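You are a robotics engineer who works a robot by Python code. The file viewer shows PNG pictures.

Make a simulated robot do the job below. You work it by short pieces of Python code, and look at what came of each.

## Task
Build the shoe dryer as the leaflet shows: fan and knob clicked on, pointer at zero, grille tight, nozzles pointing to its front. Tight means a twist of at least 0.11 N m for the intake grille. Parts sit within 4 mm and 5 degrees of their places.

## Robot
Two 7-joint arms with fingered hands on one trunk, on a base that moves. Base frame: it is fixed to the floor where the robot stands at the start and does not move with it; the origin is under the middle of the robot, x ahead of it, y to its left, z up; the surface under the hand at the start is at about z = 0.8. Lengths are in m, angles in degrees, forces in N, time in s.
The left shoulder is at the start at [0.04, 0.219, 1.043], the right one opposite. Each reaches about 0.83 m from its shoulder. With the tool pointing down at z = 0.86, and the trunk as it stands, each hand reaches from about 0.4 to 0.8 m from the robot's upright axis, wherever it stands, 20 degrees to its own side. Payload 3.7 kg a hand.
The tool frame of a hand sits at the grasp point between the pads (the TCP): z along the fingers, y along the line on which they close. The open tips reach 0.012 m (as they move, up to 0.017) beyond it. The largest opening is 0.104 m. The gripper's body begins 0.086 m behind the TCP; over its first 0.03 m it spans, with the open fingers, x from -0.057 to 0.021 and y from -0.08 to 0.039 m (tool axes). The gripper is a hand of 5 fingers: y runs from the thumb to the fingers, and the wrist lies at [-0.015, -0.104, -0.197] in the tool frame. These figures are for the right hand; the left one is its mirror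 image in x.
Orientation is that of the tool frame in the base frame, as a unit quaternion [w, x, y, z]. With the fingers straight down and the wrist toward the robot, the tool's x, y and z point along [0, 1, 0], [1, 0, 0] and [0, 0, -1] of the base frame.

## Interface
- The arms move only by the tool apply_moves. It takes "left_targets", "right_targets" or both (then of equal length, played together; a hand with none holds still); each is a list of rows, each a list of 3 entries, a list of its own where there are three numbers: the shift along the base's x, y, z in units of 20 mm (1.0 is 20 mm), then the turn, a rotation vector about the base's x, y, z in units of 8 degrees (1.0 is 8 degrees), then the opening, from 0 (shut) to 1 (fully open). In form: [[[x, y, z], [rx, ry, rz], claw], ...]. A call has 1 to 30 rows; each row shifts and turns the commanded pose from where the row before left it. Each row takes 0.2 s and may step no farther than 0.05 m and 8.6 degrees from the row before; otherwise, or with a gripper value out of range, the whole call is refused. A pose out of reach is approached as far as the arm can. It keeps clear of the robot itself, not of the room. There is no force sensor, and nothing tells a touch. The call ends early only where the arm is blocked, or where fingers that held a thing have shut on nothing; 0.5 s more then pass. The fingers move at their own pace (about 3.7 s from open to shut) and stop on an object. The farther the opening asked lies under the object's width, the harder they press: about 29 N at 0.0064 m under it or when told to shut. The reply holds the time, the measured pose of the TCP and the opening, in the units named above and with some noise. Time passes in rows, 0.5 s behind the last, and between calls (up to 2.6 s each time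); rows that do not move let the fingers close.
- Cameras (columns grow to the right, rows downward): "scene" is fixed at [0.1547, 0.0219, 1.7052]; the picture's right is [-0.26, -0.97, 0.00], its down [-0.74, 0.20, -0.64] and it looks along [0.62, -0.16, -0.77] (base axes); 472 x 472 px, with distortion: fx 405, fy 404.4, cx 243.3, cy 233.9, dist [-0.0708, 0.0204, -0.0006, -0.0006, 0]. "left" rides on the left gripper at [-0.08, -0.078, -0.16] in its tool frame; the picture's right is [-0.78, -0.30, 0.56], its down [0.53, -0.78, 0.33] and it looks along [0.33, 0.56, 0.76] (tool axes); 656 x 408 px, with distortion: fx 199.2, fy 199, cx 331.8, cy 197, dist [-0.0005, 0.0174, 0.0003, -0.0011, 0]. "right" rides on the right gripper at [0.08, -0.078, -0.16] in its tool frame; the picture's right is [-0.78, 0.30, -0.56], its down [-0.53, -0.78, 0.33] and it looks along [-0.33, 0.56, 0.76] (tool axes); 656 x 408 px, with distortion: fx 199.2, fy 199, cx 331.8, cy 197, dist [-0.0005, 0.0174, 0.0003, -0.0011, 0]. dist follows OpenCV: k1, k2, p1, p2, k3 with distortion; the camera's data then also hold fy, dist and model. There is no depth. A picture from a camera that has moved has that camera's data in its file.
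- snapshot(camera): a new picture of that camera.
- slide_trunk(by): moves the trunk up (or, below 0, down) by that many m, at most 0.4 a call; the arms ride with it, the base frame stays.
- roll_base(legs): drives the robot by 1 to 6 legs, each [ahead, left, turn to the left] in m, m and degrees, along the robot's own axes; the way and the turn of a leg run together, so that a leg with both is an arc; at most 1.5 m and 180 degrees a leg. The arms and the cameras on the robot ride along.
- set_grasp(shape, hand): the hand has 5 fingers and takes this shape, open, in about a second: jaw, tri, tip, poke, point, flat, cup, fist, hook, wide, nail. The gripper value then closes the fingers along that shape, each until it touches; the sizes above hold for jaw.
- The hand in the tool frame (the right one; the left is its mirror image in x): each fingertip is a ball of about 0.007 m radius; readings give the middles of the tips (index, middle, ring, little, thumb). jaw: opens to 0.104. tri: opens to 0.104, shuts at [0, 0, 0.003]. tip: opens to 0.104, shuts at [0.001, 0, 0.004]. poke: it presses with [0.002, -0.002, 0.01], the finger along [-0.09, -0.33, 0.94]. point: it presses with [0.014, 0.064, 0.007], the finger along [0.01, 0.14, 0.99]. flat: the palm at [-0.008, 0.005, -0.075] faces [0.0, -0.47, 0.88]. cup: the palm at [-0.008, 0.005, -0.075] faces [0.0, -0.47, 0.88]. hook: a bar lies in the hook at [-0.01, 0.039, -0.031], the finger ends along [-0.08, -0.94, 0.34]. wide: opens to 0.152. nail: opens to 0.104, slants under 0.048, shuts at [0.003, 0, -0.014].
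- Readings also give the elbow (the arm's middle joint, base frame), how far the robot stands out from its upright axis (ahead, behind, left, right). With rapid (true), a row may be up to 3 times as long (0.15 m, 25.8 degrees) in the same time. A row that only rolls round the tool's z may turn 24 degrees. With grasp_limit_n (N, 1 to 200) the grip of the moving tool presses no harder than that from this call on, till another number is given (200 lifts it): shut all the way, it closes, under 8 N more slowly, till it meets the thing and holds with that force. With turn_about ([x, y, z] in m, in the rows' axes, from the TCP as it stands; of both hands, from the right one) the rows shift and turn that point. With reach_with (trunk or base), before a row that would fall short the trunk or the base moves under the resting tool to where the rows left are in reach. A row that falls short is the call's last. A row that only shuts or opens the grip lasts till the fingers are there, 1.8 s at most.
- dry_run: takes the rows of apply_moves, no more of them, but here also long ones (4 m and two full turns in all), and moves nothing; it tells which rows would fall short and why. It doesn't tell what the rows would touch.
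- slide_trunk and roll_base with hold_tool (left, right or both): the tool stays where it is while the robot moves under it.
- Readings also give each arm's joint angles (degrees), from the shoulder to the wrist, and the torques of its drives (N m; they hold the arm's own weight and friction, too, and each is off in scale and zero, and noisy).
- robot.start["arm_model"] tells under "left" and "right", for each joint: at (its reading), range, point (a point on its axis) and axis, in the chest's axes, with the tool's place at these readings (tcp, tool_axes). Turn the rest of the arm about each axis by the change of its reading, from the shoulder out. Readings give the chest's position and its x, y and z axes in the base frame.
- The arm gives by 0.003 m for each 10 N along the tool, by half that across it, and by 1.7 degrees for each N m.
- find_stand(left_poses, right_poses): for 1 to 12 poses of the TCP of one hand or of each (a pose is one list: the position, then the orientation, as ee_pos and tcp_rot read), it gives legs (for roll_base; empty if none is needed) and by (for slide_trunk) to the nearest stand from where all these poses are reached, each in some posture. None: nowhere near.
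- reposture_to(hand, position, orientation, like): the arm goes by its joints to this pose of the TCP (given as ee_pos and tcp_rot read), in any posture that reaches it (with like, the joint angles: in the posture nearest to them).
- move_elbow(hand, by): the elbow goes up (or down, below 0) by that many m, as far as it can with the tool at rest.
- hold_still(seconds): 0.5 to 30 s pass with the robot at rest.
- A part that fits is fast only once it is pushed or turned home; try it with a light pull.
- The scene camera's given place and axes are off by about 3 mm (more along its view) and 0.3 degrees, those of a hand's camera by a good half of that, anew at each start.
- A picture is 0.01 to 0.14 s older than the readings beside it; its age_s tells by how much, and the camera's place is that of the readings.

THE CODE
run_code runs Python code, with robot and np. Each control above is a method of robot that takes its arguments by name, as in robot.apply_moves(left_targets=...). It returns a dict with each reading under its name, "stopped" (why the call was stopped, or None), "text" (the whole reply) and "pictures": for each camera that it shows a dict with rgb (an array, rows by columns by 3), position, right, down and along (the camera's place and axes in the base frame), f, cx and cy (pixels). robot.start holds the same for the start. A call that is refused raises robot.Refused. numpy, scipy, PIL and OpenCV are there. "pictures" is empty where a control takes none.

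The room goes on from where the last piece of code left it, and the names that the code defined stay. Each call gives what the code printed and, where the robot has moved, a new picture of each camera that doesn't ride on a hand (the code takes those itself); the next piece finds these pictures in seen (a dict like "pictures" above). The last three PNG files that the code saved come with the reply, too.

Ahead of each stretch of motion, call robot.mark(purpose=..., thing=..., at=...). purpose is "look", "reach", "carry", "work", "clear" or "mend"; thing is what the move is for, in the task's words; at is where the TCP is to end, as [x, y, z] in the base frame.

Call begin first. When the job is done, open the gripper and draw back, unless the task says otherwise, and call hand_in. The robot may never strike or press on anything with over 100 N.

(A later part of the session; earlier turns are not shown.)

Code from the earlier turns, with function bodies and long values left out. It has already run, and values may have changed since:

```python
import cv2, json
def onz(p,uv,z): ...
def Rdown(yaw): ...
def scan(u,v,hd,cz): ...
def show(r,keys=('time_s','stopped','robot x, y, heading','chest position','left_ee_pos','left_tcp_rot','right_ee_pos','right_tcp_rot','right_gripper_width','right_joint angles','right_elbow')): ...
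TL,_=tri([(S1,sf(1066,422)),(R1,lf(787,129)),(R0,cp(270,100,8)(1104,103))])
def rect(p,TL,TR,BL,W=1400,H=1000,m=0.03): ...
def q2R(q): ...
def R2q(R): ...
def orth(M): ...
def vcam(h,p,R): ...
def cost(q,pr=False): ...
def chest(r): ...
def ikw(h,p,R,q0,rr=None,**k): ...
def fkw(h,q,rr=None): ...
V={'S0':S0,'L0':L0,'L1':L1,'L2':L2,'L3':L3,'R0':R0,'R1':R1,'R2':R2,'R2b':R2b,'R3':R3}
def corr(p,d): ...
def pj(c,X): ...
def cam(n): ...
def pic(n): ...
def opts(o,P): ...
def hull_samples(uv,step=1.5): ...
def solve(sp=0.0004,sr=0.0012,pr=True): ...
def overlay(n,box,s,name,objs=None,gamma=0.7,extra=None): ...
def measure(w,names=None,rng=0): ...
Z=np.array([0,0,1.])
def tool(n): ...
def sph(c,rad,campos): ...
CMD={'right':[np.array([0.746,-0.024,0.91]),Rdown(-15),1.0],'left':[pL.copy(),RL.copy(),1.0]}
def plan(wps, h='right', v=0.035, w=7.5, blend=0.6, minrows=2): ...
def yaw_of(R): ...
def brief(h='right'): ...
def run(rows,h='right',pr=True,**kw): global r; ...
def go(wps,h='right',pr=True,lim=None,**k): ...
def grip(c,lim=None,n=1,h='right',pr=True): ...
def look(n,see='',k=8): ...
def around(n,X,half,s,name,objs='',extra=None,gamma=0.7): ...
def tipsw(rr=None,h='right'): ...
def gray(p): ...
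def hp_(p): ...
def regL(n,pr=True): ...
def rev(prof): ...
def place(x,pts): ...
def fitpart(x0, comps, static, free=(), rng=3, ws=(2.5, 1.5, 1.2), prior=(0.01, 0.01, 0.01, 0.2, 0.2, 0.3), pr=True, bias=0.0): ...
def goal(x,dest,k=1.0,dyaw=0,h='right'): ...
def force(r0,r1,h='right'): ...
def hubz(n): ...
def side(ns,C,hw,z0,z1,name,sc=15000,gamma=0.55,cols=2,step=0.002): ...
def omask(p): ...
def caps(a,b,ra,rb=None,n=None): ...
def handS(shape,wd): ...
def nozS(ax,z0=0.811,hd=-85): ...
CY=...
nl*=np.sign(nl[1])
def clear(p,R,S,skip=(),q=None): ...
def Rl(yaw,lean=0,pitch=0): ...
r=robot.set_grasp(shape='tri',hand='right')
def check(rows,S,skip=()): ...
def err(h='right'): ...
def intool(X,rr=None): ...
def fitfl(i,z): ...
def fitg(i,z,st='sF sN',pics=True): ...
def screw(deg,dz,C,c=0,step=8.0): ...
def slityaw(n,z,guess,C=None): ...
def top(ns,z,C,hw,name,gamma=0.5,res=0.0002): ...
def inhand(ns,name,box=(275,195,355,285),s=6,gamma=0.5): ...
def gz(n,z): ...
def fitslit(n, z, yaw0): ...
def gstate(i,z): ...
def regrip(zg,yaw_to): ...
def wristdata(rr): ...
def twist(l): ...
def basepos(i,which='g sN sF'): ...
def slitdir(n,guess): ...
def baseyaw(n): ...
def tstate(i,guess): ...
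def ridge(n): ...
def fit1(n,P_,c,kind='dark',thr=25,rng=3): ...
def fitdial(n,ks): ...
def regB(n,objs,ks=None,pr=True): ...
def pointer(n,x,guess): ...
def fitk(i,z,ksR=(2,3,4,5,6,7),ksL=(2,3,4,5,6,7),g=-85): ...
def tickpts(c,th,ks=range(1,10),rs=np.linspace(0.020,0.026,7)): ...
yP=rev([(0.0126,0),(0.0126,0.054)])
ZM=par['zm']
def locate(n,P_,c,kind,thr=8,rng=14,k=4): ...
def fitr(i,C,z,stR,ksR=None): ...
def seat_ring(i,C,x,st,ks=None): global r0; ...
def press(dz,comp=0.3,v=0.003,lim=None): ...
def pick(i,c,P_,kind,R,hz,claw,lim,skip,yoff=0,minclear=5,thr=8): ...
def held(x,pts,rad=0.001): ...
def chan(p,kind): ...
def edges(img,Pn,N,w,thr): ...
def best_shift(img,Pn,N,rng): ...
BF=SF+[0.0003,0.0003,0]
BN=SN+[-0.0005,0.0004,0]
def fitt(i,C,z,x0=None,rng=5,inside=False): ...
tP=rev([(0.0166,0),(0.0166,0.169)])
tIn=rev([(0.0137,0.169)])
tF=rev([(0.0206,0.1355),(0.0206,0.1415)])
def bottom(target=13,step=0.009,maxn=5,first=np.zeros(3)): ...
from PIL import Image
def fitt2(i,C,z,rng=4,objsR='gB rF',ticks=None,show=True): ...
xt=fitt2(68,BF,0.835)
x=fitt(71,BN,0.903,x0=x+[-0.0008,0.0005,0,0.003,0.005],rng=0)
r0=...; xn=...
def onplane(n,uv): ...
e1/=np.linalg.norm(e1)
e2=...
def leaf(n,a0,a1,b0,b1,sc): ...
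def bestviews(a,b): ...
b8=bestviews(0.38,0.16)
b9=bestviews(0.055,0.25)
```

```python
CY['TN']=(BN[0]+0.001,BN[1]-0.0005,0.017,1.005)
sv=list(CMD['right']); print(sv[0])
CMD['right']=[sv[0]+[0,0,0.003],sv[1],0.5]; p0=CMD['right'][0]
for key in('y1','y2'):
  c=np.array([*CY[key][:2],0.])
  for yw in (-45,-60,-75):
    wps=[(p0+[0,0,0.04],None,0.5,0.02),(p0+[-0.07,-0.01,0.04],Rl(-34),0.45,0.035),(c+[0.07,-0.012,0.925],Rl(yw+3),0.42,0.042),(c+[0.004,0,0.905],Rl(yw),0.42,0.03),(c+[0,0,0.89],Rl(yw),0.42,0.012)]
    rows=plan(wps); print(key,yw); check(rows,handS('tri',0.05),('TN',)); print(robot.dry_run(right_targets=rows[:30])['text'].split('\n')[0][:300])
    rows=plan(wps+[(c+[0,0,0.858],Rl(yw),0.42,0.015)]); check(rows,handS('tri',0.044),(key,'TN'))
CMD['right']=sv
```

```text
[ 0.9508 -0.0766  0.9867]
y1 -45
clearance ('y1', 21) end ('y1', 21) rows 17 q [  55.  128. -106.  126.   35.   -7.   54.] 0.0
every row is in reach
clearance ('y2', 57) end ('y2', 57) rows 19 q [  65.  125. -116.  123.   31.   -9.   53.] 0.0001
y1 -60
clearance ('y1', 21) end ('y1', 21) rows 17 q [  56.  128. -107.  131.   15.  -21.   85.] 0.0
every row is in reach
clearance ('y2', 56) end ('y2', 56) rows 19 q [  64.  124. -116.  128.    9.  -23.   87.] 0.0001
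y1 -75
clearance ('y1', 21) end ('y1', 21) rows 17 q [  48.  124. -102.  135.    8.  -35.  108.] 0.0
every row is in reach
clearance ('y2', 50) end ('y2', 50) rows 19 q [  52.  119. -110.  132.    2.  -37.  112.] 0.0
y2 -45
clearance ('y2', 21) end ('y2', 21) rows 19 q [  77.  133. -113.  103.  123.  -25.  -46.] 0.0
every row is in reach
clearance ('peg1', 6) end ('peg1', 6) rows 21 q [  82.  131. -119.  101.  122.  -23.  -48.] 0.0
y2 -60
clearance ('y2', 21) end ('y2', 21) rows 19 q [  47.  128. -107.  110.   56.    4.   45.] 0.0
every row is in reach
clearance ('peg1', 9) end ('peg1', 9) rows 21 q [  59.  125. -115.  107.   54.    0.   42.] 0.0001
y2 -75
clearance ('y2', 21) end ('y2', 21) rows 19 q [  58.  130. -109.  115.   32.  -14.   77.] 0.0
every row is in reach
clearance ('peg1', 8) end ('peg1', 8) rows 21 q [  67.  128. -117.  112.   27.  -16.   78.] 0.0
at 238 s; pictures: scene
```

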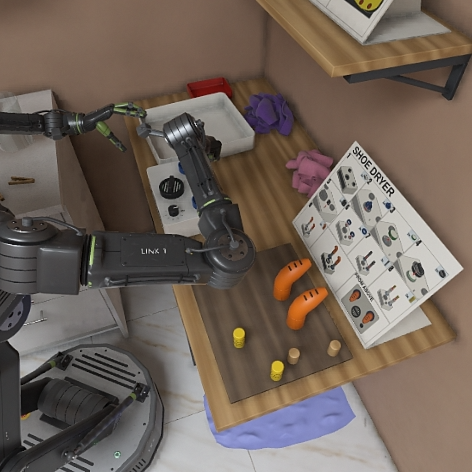

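```python
robot.mark(purpose='clear',thing='second tube',at=[0.951,-0.077,1.03])
run([[[0,0,0.15],[0,0,0],0.5]],pr=False); grip(0.5)
p0=CMD['right'][0]; c=np.array([*CY['y1'][:2],0.]); yw=-45
robot.mark(purpose='reach',thing='first yellow cartridge',at=[float(c[0]),float(c[1]),0.858])
wps=[(p0+[0,0,0.042],None,0.5,0.02),(p0+[-0.07,-0.01,0.04],Rl(-34),0.45,0.035),(c+[0.07,-0.012,0.925],Rl(yw+3),0.42,0.042),(c+[0.004,0,0.905],Rl(yw),0.42,0.03),(c+[0,0,0.889],Rl(yw),0.42,0.012)]
if r['right_gripper_width']>0.046 and check(plan(wps),handS('tri',0.05))>3: go(wps)
x=locate('R73',yP,c,'yellow'); around('R73',x[:3]+[0,0,0.04],60,7,'a.png','',[place(x,yP)])
look('L73'); around('L73',(BF+BN)/2*[1,1,0]+[0,0,0.95],(100,70),6,'c.png','',[place(xx,q) for q in (tIn,tF) for xx in (xt,xn)])
```

```text
t=239.8 stop=None pos=[ 0.9497 -0.0777  0.991 ] err_mm=[-1.1 -1.1  1.3] yaw=-30.1 rerr=[ 0.19 -0.31 -0.1 ] w=0.0524
  q=[57.5, 58.8, -51.2, 109.0, 54.4, -76.0, 38.4] tau=[12.56, 3.09, 8.32, 2.45, -0.62, 0.56, -0.18] elb=[0.5701, -0.0562, 1.1215] cz=1.2072
  tips=[[0.0088, 0.0326, 0.0037], [-0.0078, 0.0338, 0.0033], [-0.0249, -0.0076, -0.0567], [-0.0362, -0.0081, -0.0624], [0.0005, -0.0339, 0.0028]]
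clearance ('TN', 7) end ('y1', 20) rows 17 q [  55.  128. -106.  126.   35.   -7.   53.] 0.0
t=243.5 stop=None pos=[ 0.5467 -0.0777  0.8906] err_mm=[ 0.6 -0.1  1.6] yaw=-45.1 rerr=[-0.17 -0.19 -0.08] w=0.0434
  q=[55.6, 128.5, -105.9, 126.1, 39.6, -7.8, 48.7] tau=[-1.45, 4.97, 5.8, 0.91, -0.16, 0.52, -0.2] elb=[0.3121, 0.1183, 1.3072] cz=1.2069
  tips=[[0.0089, 0.0279, 0.0034], [-0.0084, 0.0295, 0.0036], [-0.0252, -0.0065, -0.0558], [-0.0367, -0.0075, -0.0624], [0.0007, -0.0301, 0.0029]]
part [ 0.5456 -0.0774  0.8112] tilt [-0.  0.] [(107, 0.1)]
a.png R73 box (247, 183, 367, 303) 7
c.png L73 box (343, 135, 543, 275) 6
at 243 s; pictures: scene, a.png, c.png
```

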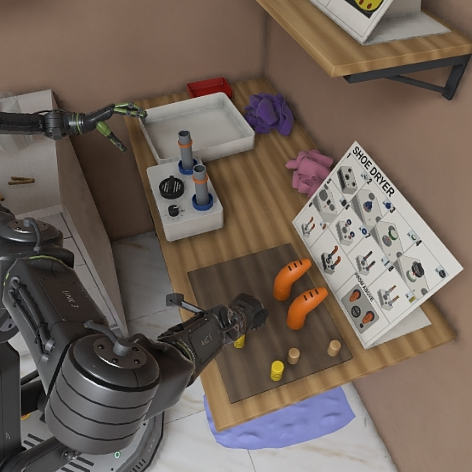

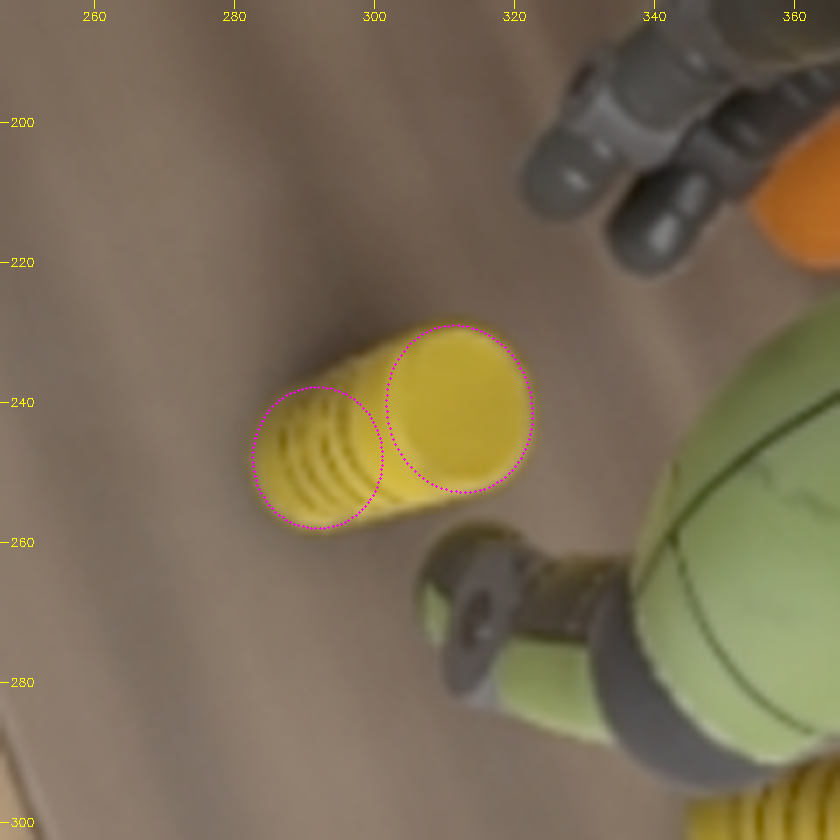

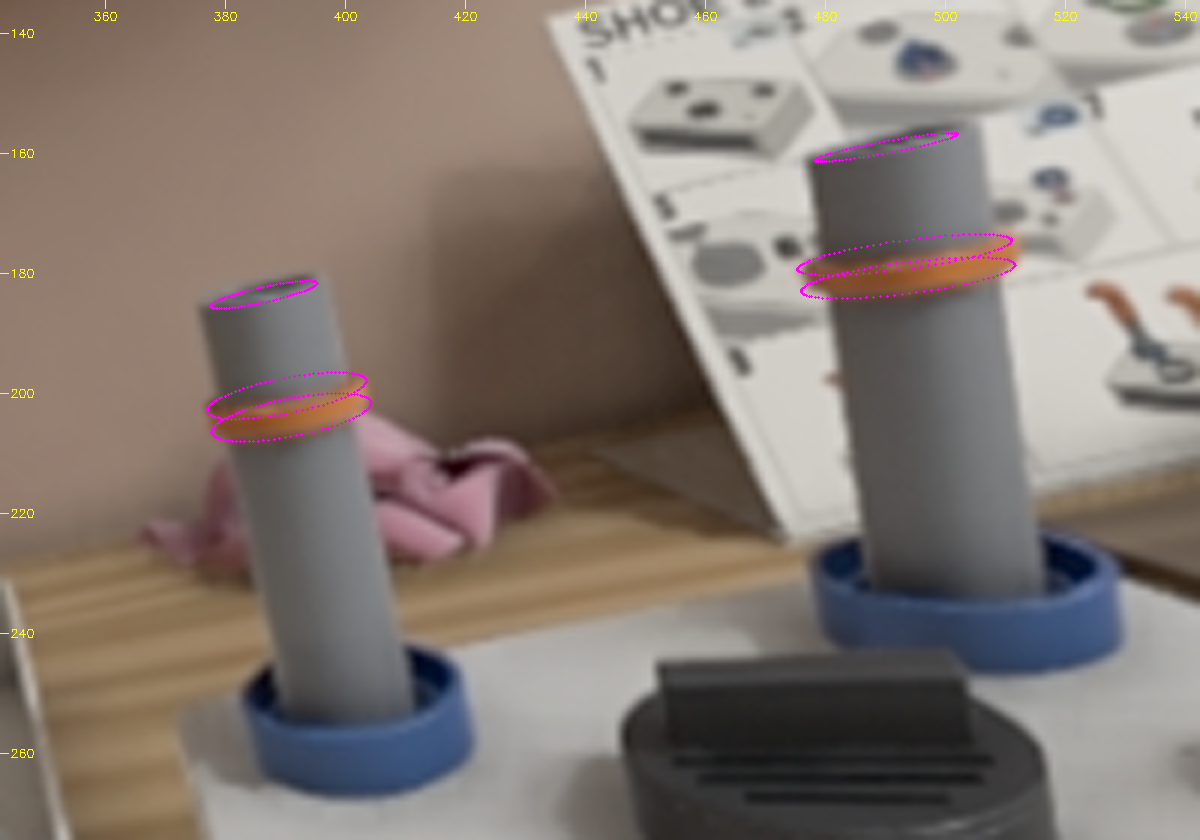

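```python
x=pick(74,c,yP,'yellow',Rl(-45),0.0425,0.42,10,('y1',),yoff=-0.001)
look('R74c')
x=fitpart(np.r_[c[:2],ZM,0,0],[('R74c',yP,'yellow',8)],{},rng=4,prior=(0.01,0.01,0.002,0.2,0.2))
around('R74c',x[:3]+[0,0,0.04],50,8,'b.png','',[place(x,yP)]); print(intool(place(x,np.array([[0,0,0],[0,0,0.054]]))))
```

```text
part [ 0.5456 -0.0774  0.8112] tilt [-0.  0.] [(109, 0.1)]
a.png R74a box (248, 182, 368, 302) 7
clearance ('y2', 57) end ('y2', 57) rows 6 q [  66.  125. -116.  123.   35.  -10.   49.] 0.0
t=245.1 stop=None pos=[ 0.5466 -0.0795  0.8597] err_mm=[ 0.5 -1.3  2.2] yaw=-45.1 rerr=[-0.17 -0.19 -0.08] w=0.0434
  q=[65.3, 125.6, -115.2, 123.0, 35.1, -9.9, 48.6] tau=[-1.53, 3.7, 5.69, 1.03, -0.14, 0.38, -0.13] elb=[0.3089, 0.115, 1.271] cz=1.2069
  tips=[[0.0089, 0.0279, 0.0034], [-0.0084, 0.0295, 0.0036], [-0.0252, -0.0065, -0.0558], [-0.0367, -0.0075, -0.0624], [0.0007, -0.0301, 0.0029]]
part [ 0.5462 -0.0781  0.8112] tilt [-0. -0.] [(126, 0.1)]
in tool [ 0.0007 -0.0013  0.0059]
a.png R74b box (261, 178, 381, 298) 7
t=247.0 stop=None pos=[ 0.5461 -0.0796  0.8594] err_mm=[ 0.  -1.4  1.9] yaw=-45.1 rerr=[-0.02 -0.26 -0.08] w=0.0182
  q=[65.3, 125.6, -115.3, 122.9, 35.1, -9.9, 48.6] tau=[-1.68, 3.96, 5.86, 1.55, -0.12, 0.43, -0.16] elb=[0.3089, 0.115, 1.271] cz=1.2069
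  tips=[[0.0085, 0.0146, 0.0038], [-0.0082, 0.0143, 0.0042], [-0.0244, -0.007, -0.0594], [-0.0365, -0.0077, -0.0659], [0.0001, -0.02, 0.0032]]
part [ 0.5449 -0.0777  0.8123] tilt [-0.86  0.92] [(108, 0.15)]
b.png R74c box (271, 189, 371, 289) 8
[[ 0.0004 -0.0024  0.0471]
 [ 0.0017 -0.0021 -0.0069]]
at 247 s; pictures: scene, a.png, b.png
```

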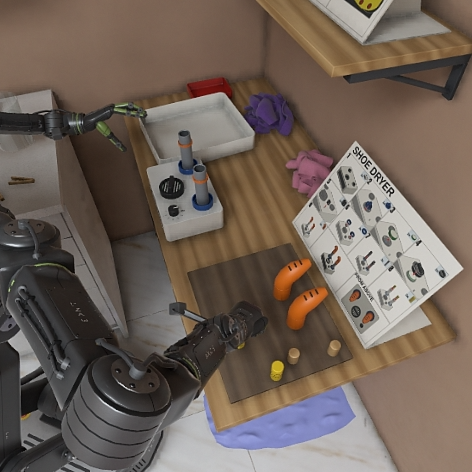

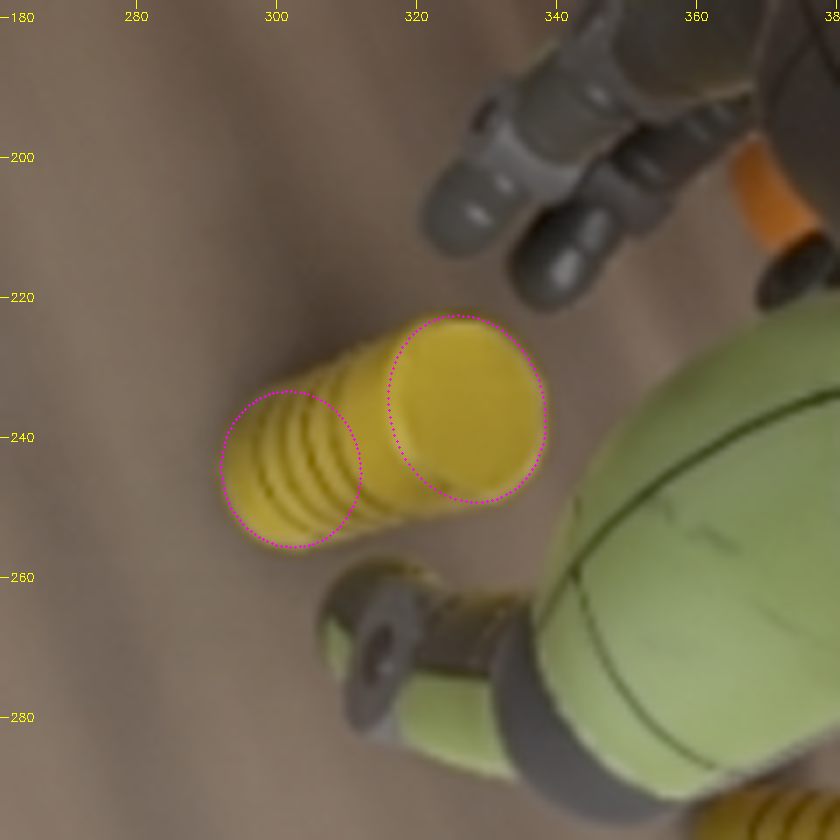

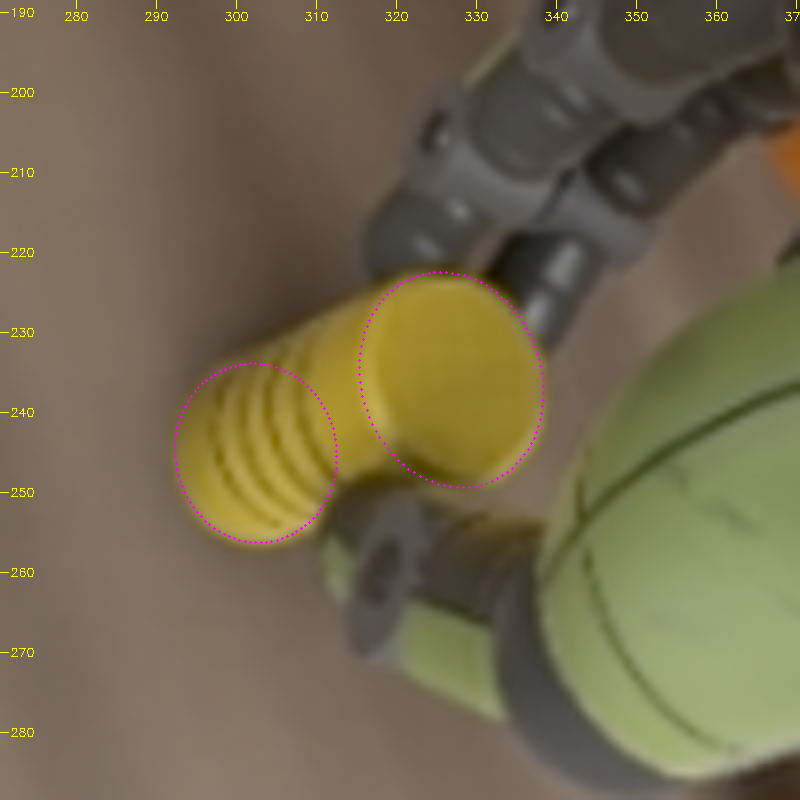

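```python
CY.pop('y1')
def fity(i,C,z,xt0,x0=None,rng=5):
    R_,L_=f'R{i}',f'L{i}'; far=C is BF
    if R_ not in V: look(R_); look(L_)
    regB(R_,'gB rF' if far else 'gB rN',None); regB(L_,'gB rF rN',(4,5,6))
    t=fitpart(xt0,[(R_,tF,'orange',8),(L_,tF,'orange',8),(L_,tP,'any',8,lambda P,N:np.abs(N[:,0])>0.8)],{},rng=3,prior=(0.0007,0.0007,0.001,0.05,0.05))
    T=place(t,np.array([[0,0,0.169]]))[0]
    y=fitpart(np.r_[T[:2],z,0,0] if x0 is None else x0,[(R_,yP,'yellow',8),(L_,yP,'yellow',8)],{},rng=rng)
    print('tube top',T,'offset mm',((y[:3]-T)*1000).round(2)); ex=[place(t,q) for q in(tF,tIn)]+[place(y,yP)]
    around(R_,T+[0,0,0.01],(45,35),11,'b.png','',ex); around(L_,T+[0,0,0.02],(45,45),9,'c.png','',ex); return t,T,y
S=np.r_[handS('tri',0.022),held(x,yP)]
pg,Rg=goal(np.r_[x[:3]-err(),x[3:]],[1.1045,-0.063,1.015],k=0.5,dyaw=30); pg=pg-np.array([-0.0007,-0.0017,0.0015])
p0=CMD['right'][0]
wps=[(p0+[0.002,0,0.03],None,0,0.015),([0.86,-0.08,1.075],Rl(-32),0,0.04),(pg+[-0.03,-0.002,0.022],Rg,0,0.04),(pg,Rg,0,0.014)]
rows=plan(wps); m=check(rows,S); ok=robot.dry_run(right_targets=rows[:30])['text'].startswith('every'); print(ok,pg); check(rows,S,('TF',))
if ok and m>=5:
    robot.mark(purpose='carry',thing='first yellow cartridge into the far tube',at=[1.106,-0.063,1.017])
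    run(rows); xt,T,x=fity(75,BF,1.015,np.r_[1.104,-0.0638,0.8353,0,0])
```

```text
clearance ('TF', 7) end ('TF', 7) rows 22 q [ 72.  28. -46.  74.  55. -81.  12.] 0.0
True [ 1.107  -0.0629  1.0606]
clearance ('TN', 25) end ('gB', 115) rows 22 q [ 72.  28. -46.  74.  55. -81.  12.] 0.0
t=252.5 stop=None pos=[ 1.1069 -0.0641  1.0633] err_mm=[-0.1 -1.2  2.7] yaw=-15.0 rerr=[ 0.09 -0.15  0.05] w=0.0161
  q=[72.9, 29.6, -47.0, 74.6, 56.3, -80.6, 12.4] tau=[17.41, 1.09, 7.33, 4.48, -0.1, 0.8, -0.18] elb=[0.732, -0.0291, 1.1356] cz=1.2067
  tips=[[0.0085, 0.0146, 0.0038], [-0.0086, 0.0129, 0.0042], [-0.0246, -0.0039, -0.0662], [-0.0367, -0.0066, -0.0711], [0.0001, -0.02, 0.0032]]
regB R75 [0.29 0.04 0.68] [ 0.07  0.08 -0.08] ([(161, 0.08), (89, 0.2)], array([0., 0.]))
regB L75 [-0.12 -1.08  0.  ] [ 0.1   0.04 -0.03] ([(120, 0.26), (89, 0.23), (88, 0.29)], array([0.0131, 0.0018]))
part [ 1.1038 -0.0638  0.8354] tilt [-0.09  0.59] [(59, 0.19), (35, 0.18), (117, 0.25)]
part [ 1.1049 -0.062   1.0147] tilt [ 1.86 -0.12] [(97, 0.2), (103, 0.2)]
tube top [ 1.1055 -0.0635  1.0044] offset mm [-0.67  1.52 10.29]
b.png R75 box (257, 209, 347, 279) 11
c.png L75 box (339, 126, 429, 216) 9
at 252 s; pictures: scene, b.png, c.png
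```

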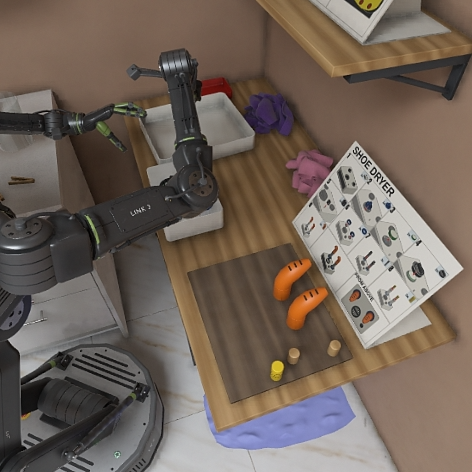

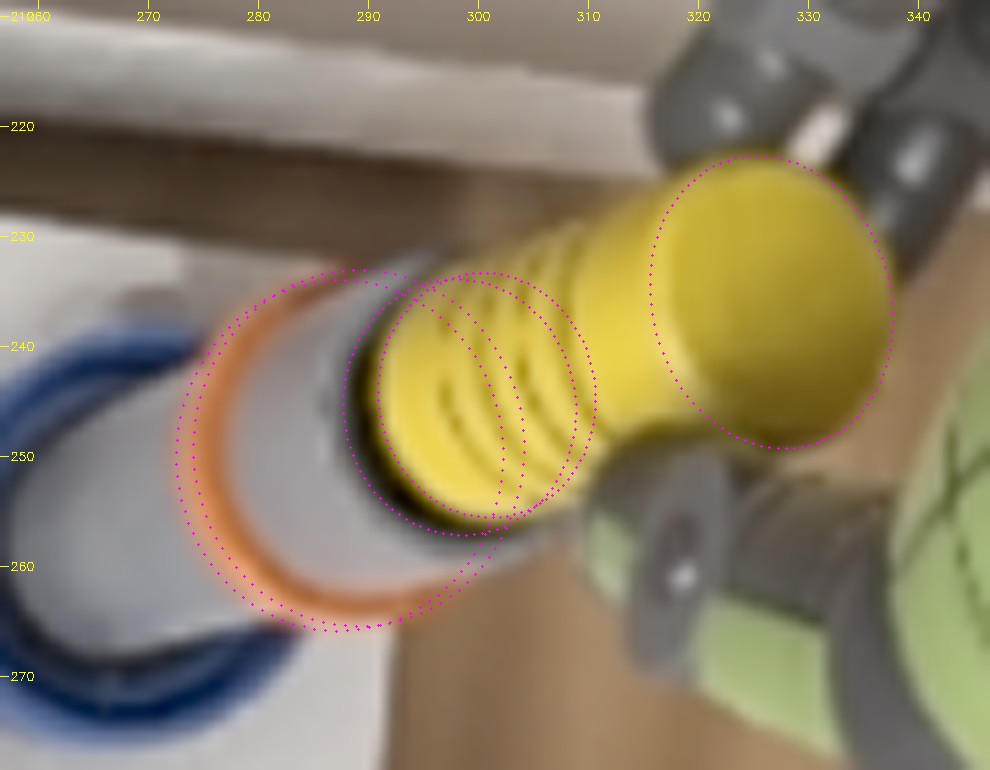

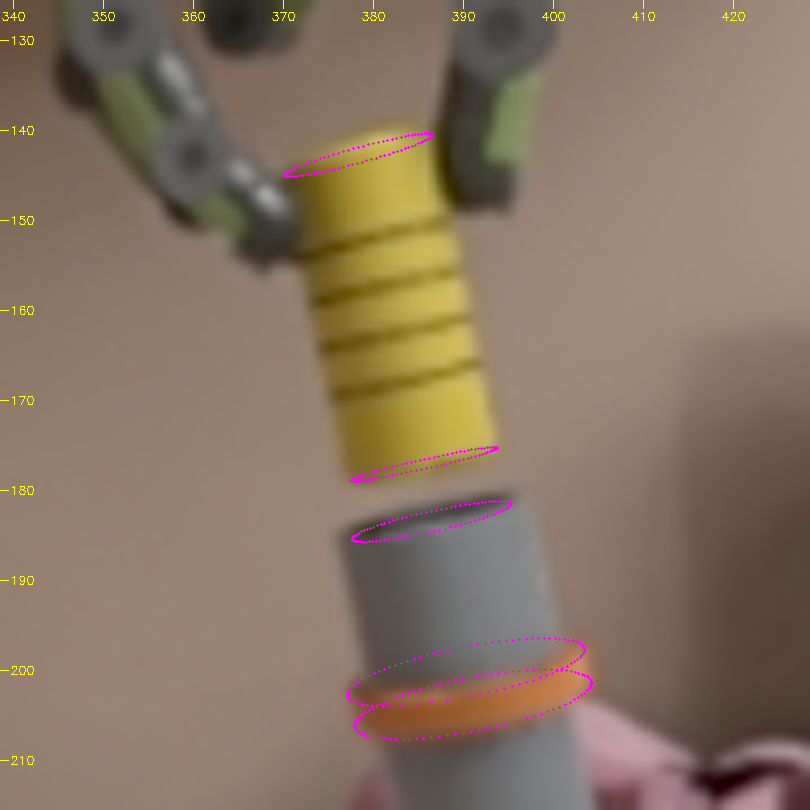

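```python
def insy(x,T,depth=0.035):
    global r0
    r0=dict(r); e0=err()[2]
    p1,R1=goal(x,T+[0,0,0.004],k=0.8); p2=p1+[0,0,-0.010]
    go([(p1,R1,0,0.004),(p2,R1,0,0.004)]); f=force(r0,r); print(f)
    if err()[2]-e0<0.002 and f[2]>-2.5:
        go([(p1+[0,0,-0.004-depth],None,0,0.007)]); print(force(r0,r)); return True
    return False
ok=insy(x,T-[0.0004,0,0])
look('R76');look('L76'); around('R76',T+[0,0,0.0],(45,35),11,'b.png'); around('L76',T+[0,0,0.01],(45,45),9,'c.png')
```

```text
t=253.7 stop=None pos=[ 1.1068 -0.0639  1.0456] err_mm=[-0.6 -0.7  1.3] yaw=-15.0 rerr=[ 0.55 -0.03 -0.02] w=0.0174
  q=[71.1, 29.8, -47.9, 75.7, 54.6, -79.3, 12.8] tau=[17.73, 1.21, 7.07, 4.36, -0.3, 0.81, -0.17] elb=[0.729, -0.0235, 1.1304] cz=1.2067
  tips=[[0.0085, 0.0146, 0.0038], [-0.0086, 0.0129, 0.0042], [-0.0246, -0.0039, -0.0662], [-0.0367, -0.0066, -0.0711], [0.0001, -0.02, 0.0032]]
[ 0.3 -0.7 -0.2]
t=255.4 stop=None pos=[ 1.1069 -0.0649  1.0174] err_mm=[-0.5 -1.7  2.1] yaw=-15.0 rerr=[ 0.55 -0.03 -0.02] w=0.0174
  q=[68.0, 30.2, -48.2, 75.8, 53.4, -76.3, 12.6] tau=[17.83, 0.58, 7.36, 4.14, -0.08, 0.78, -0.22] elb=[0.7225, -0.0231, 1.1128] cz=1.2067
  tips=[[0.0085, 0.0146, 0.0038], [-0.0086, 0.0129, 0.0042], [-0.0246, -0.0039, -0.0662], [-0.0367, -0.0066, -0.0711], [0.0001, -0.02, 0.0032]]
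[-0.1  0.   0.1]
b.png R76 box (273, 204, 363, 274) 11
c.png L76 box (340, 131, 430, 221) 9
at 255 s; pictures: scene, b.png, c.png
```

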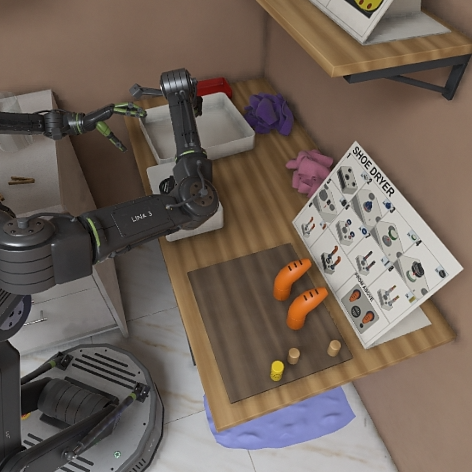

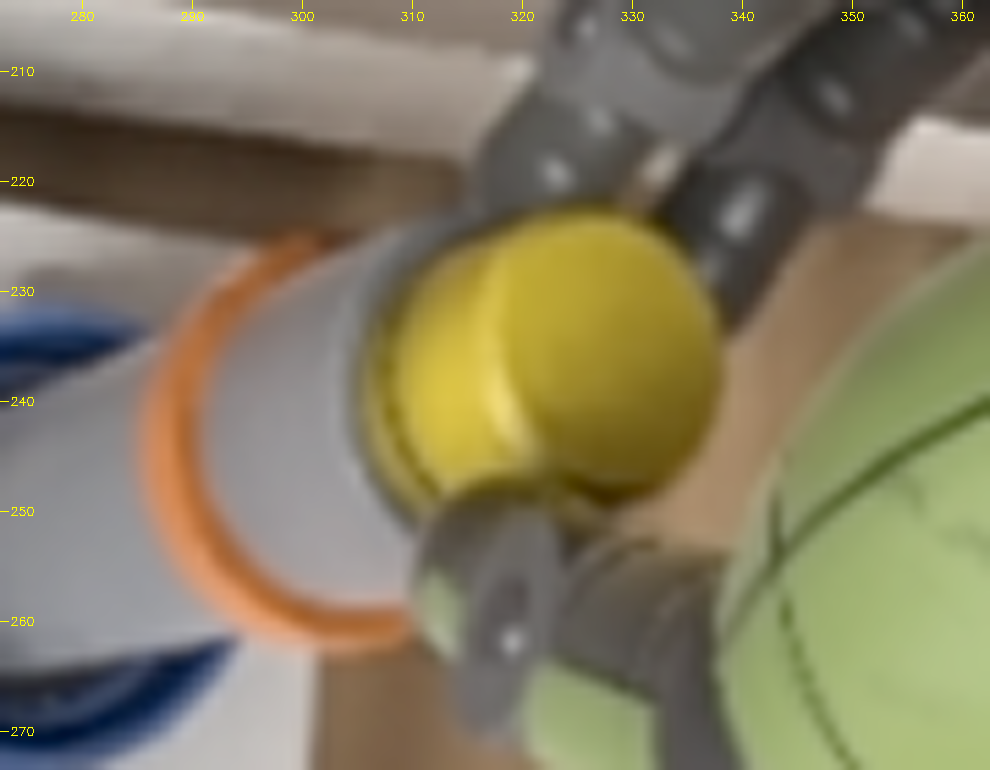

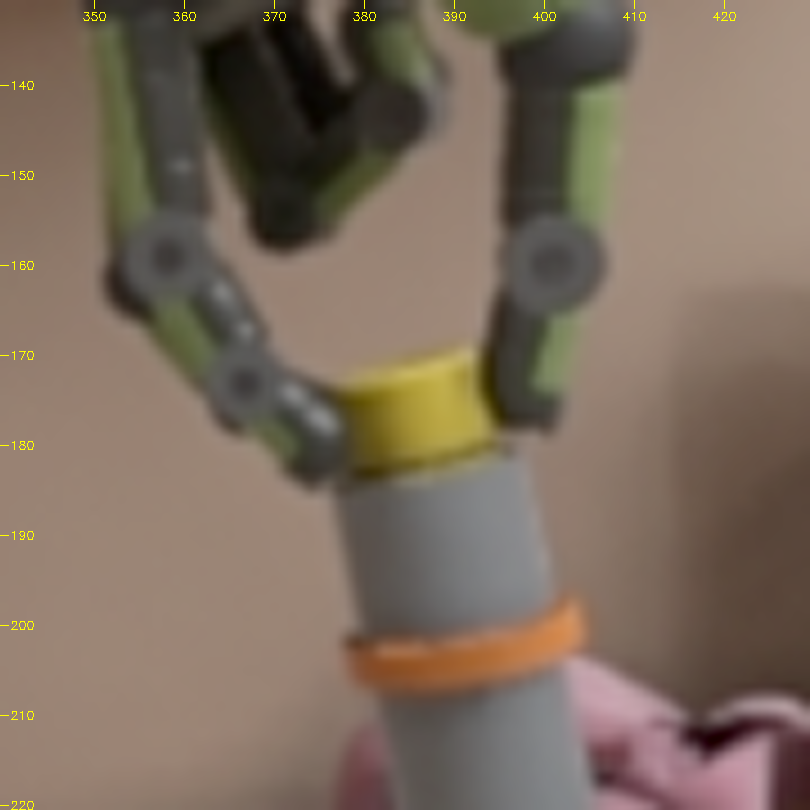

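```python
run([[[0,0,-0.07],[0,0,0],0],[[0,0,-0.07],[0,0,0],0],[[0,0,0],[0,0,0],0.42]])
look('R77');look('L77'); around('R77',T+[0,0,0.0],(45,35),11,'b.png'); around('L77',T+[0,0,0.01],(45,45),9,'c.png')
```

```text
t=257.2 stop=None pos=[ 1.1065 -0.0653  1.0148] err_mm=[-0.9 -2.1  2.3] yaw=-15.0 rerr=[ 0.55 -0.03 -0.02] w=0.0448
  q=[67.6, 30.1, -48.3, 76.0, 53.2, -76.0, 12.7] tau=[17.7, 0.92, 7.21, 3.98, -0.21, 0.78, -0.18] elb=[0.7239, -0.0228, 1.1129] cz=1.2067
  tips=[[0.0096, 0.0294, 0.0041], [-0.0088, 0.0283, 0.0039], [-0.0254, -0.006, -0.058], [-0.0368, -0.0072, -0.0627], [0.0001, -0.03, 0.0029]]
b.png R77 box (274, 203, 364, 273) 11
c.png L77 box (340, 131, 430, 221) 9
at 257 s; pictures: scene, b.png, c.png
```

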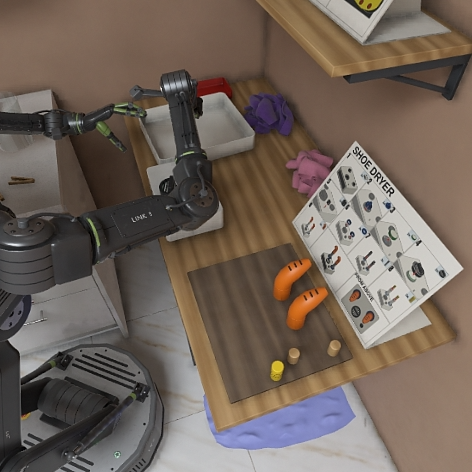

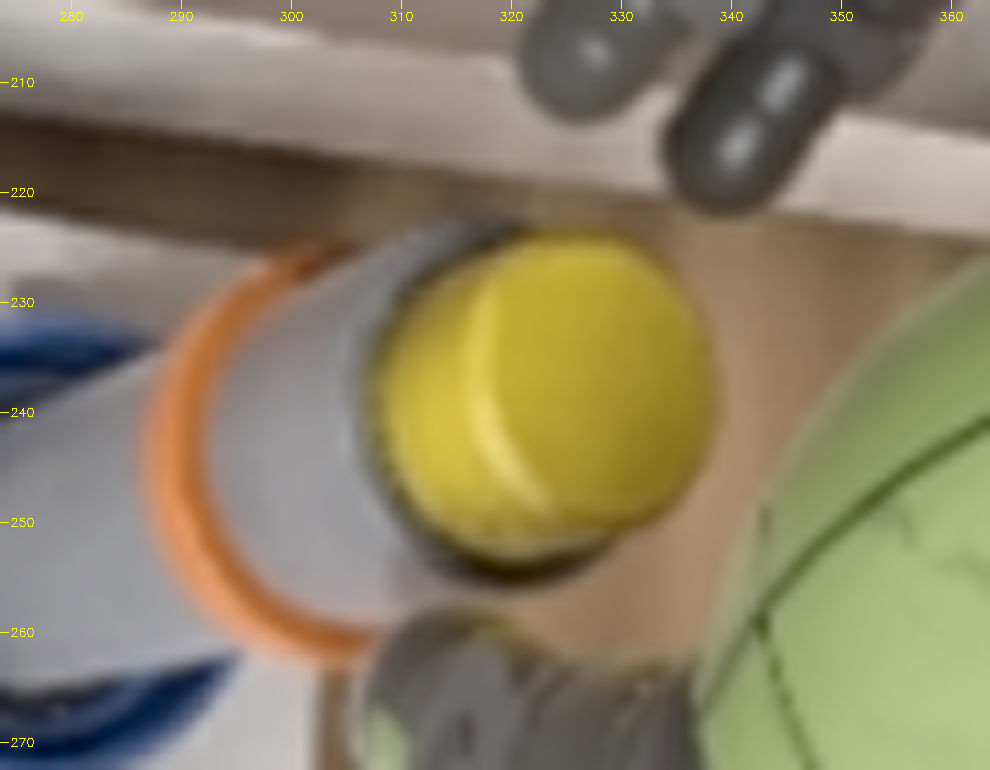

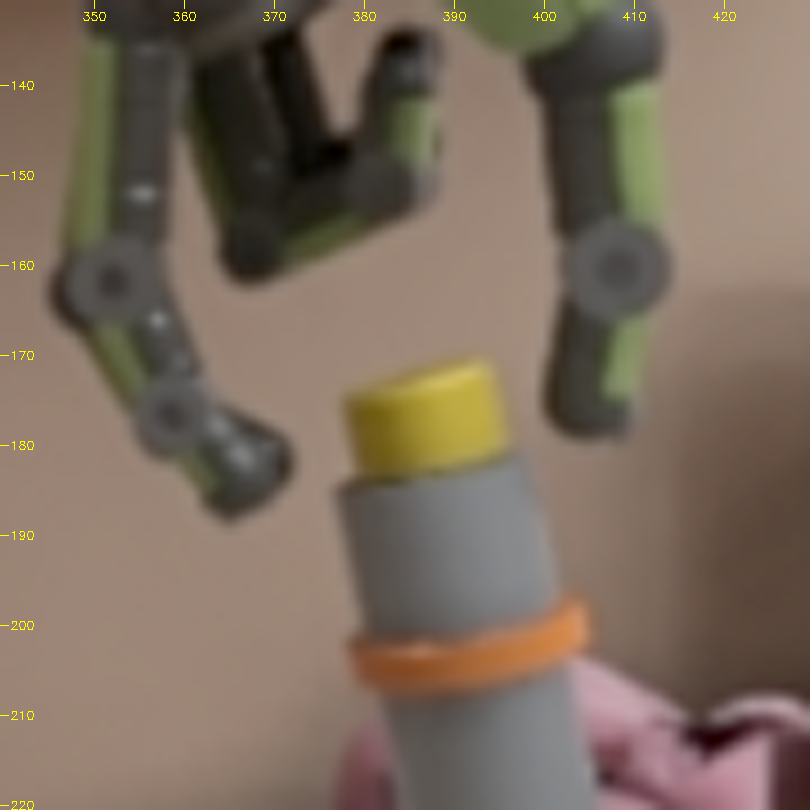

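```python
CY['YF']=(T[0],T[1],0.013,1.021)
p0=CMD['right'][0]; c=np.array([*CY['y2'][:2],0.]); yw=-75
wps=[(p0+[0,0,0.036],None,0.42,0.02),([0.93,-0.085,1.05],Rl(-30),0.42,0.042),(c+[0.09,0.004,0.945],Rl(yw+5),0.42,0.044),(c+[0.004,0,0.906],Rl(yw),0.42,0.03),(c+[0,0,0.889],Rl(yw),0.42,0.012)]
rows=plan(wps); m=check(rows,handS('tri',0.044)); check(rows,handS('tri',0.044),('YF','TF','y2')); ok=robot.dry_run(right_targets=rows[:30])['text'].startswith('every')
if ok and m>=5:
    robot.mark(purpose='reach',thing='second yellow cartridge',at=[float(c[0]),float(c[1]),0.858])
    run(rows)
    x=locate('R78',yP,c,'yellow'); around('R78',x[:3]+[0,0,0.04],60,7,'a.png','',[place(x,yP)])
    Image.fromarray(np.clip(V['R78']['rgb'],0,255).astype(np.uint8)).resize((1312,816),Image.LANCZOS).save('c.png')
```

```text
clearance ('TF', 5) end ('y2', 18) rows 22 q [  57.  130. -109.  115.   29.  -13.   80.] 0.0
clearance ('TN', 31) end ('peg1', 35) rows 22 q [  57.  130. -109.  115.   29.  -13.   80.] 0.0
t=262.8 stop=None pos=[ 0.4492 -0.1392  0.8917] err_mm=[-1.2 -1.4  2.7] yaw=-75.2 rerr=[ 0.01 -0.11 -0.18] w=0.0442
  q=[58.2, 130.7, -108.4, 115.4, 34.4, -14.5, 74.1] tau=[-2.27, 4.74, 6.07, -0.48, -0.24, 0.06, -0.15] elb=[0.3083, 0.1341, 1.3018] cz=1.207
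  tips=[[0.0096, 0.0294, 0.0041], [-0.0088, 0.0283, 0.0039], [-0.0254, -0.0059, -0.0552], [-0.0368, -0.0075, -0.0612], [0.0001, -0.03, 0.0029]]
part [ 0.4497 -0.1383  0.8112] tilt [-0.01  0.  ] [(103, 0.1)]
a.png R78 box (245, 183, 365, 303) 7
at 263 s; pictures: scene, a.png, c.png
```

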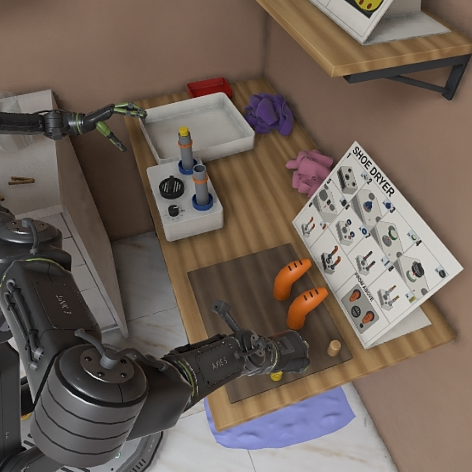

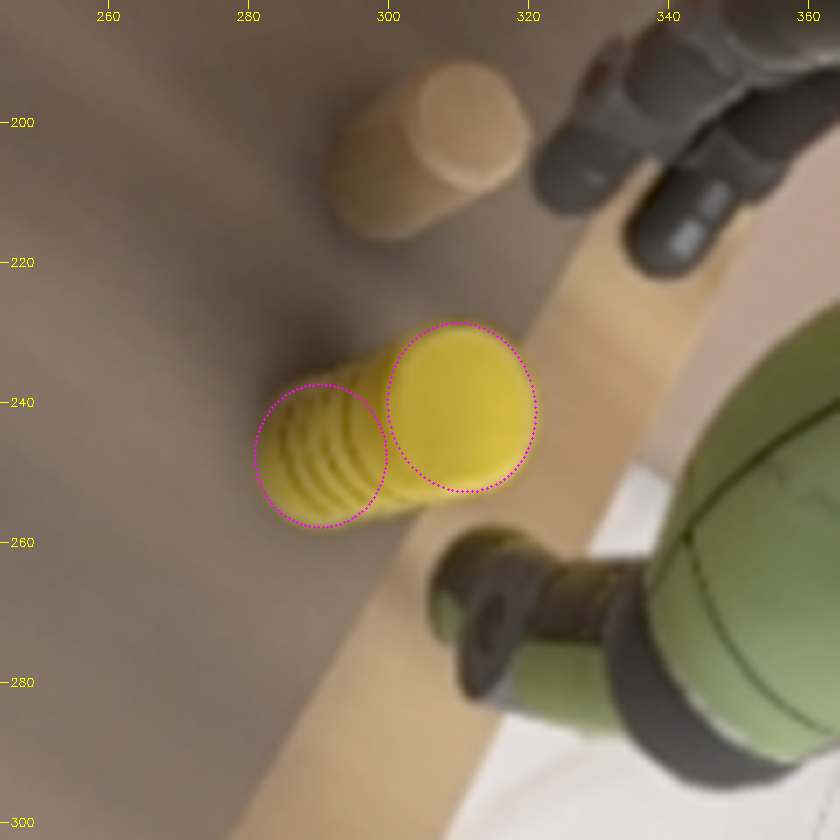

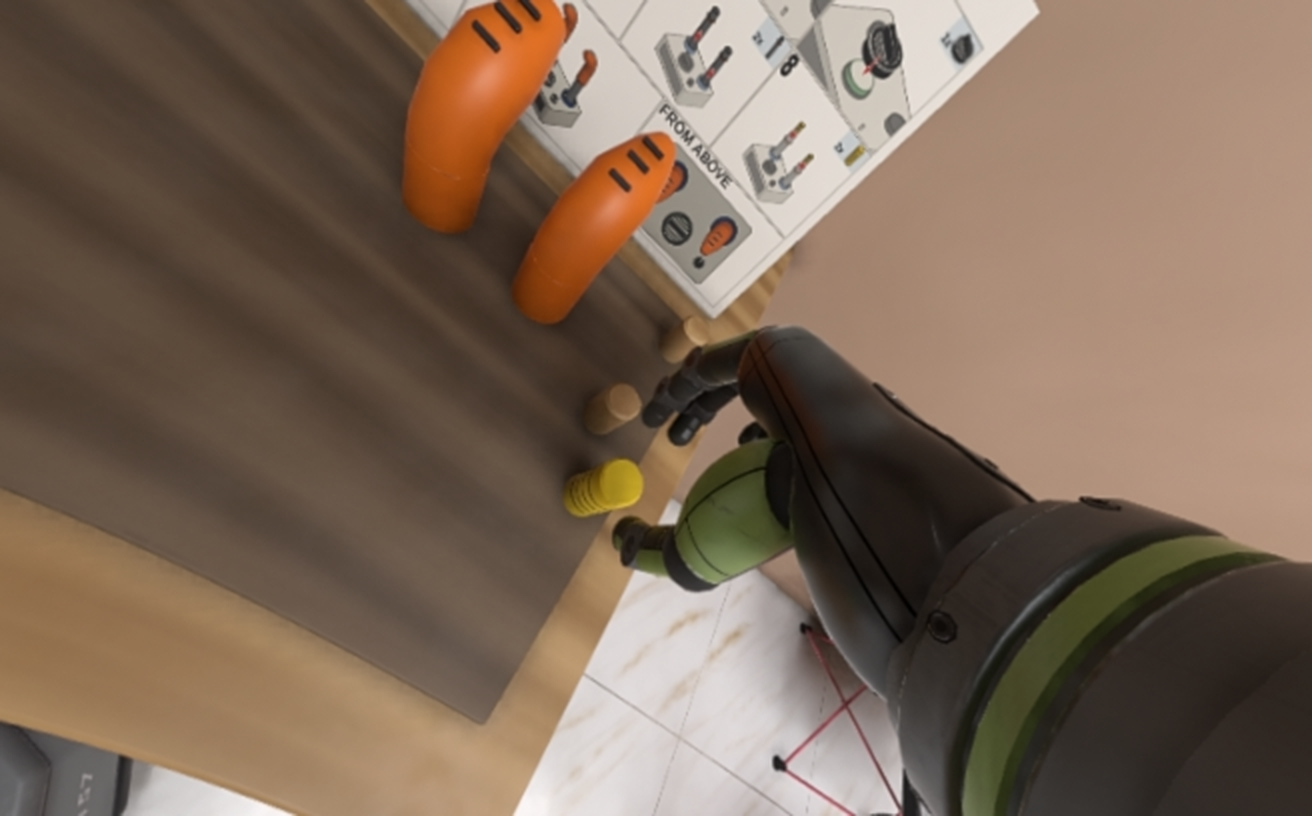

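```python
x=pick(79,c,yP,'yellow',Rl(-75),0.0425,0.42,10,('y2',),yoff=-0.001,minclear=4)
look('R79c')
x=fitpart(np.r_[c[:2],ZM,0,0],[('R79c',yP,'yellow',8)],{},rng=4,prior=(0.01,0.01,0.002,0.2,0.2))
around('R79c',x[:3]+[0,0,0.04],50,8,'b.png','',[place(x,yP)]); print(intool(place(x,np.array([[0,0,0],[0,0,0.054]]))))
```

```text
part [ 0.4497 -0.1383  0.8112] tilt [-0.01  0.  ] [(104, 0.11)]
a.png R79a box (246, 182, 366, 302) 7
clearance ('peg1', 7) end ('peg1', 7) rows 6 q [  68.  128. -117.  112.   29.  -17.   75.] 0.0
t=264.5 stop=None pos=[ 0.4506 -0.1382  0.8599] err_mm=[-0.6 -0.2  2.4] yaw=-75.2 rerr=[ 0.11  0.01 -0.18] w=0.0442
  q=[67.2, 128.4, -116.3, 113.0, 29.3, -16.6, 74.9] tau=[-2.62, 4.42, 6.25, 0.48, -0.4, 0.03, -0.15] elb=[0.3007, 0.1307, 1.2721] cz=1.207
  tips=[[0.0096, 0.0294, 0.0041], [-0.0088, 0.0283, 0.0039], [-0.0254, -0.0059, -0.0552], [-0.0368, -0.0075, -0.0612], [0.0001, -0.03, 0.0029]]
part [ 0.4509 -0.1366  0.8112] tilt [-0.01  0.  ] [(121, 0.3)]
in tool [ 0.0007 -0.0014  0.0062]
a.png R79b box (262, 178, 382, 298) 7
t=266.4 stop=None pos=[ 0.4506 -0.1383  0.8602] err_mm=[-0.6 -0.3  2.7] yaw=-75.2 rerr=[ 0.13 -0.1  -0.18] w=0.0162
  q=[67.1, 128.4, -116.2, 113.0, 29.4, -16.5, 74.9] tau=[-3.09, 3.9, 6.09, 0.24, -0.26, 0.13, -0.17] elb=[0.3007, 0.1307, 1.2721] cz=1.207
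  tips=[[0.0085, 0.0139, 0.0052], [-0.009, 0.014, 0.0036], [-0.0248, -0.007, -0.061], [-0.0358, -0.0072, -0.0669], [-0.0002, -0.0187, 0.003]]
part [ 0.4488 -0.1364  0.8116] tilt [-0.7   2.11] [(96, 0.09)]
b.png R79c box (272, 190, 372, 290) 8
[[-0.0013 -0.0022  0.0486]
 [ 0.0009 -0.0024 -0.0054]]
at 266 s; pictures: scene, a.png, b.png
```

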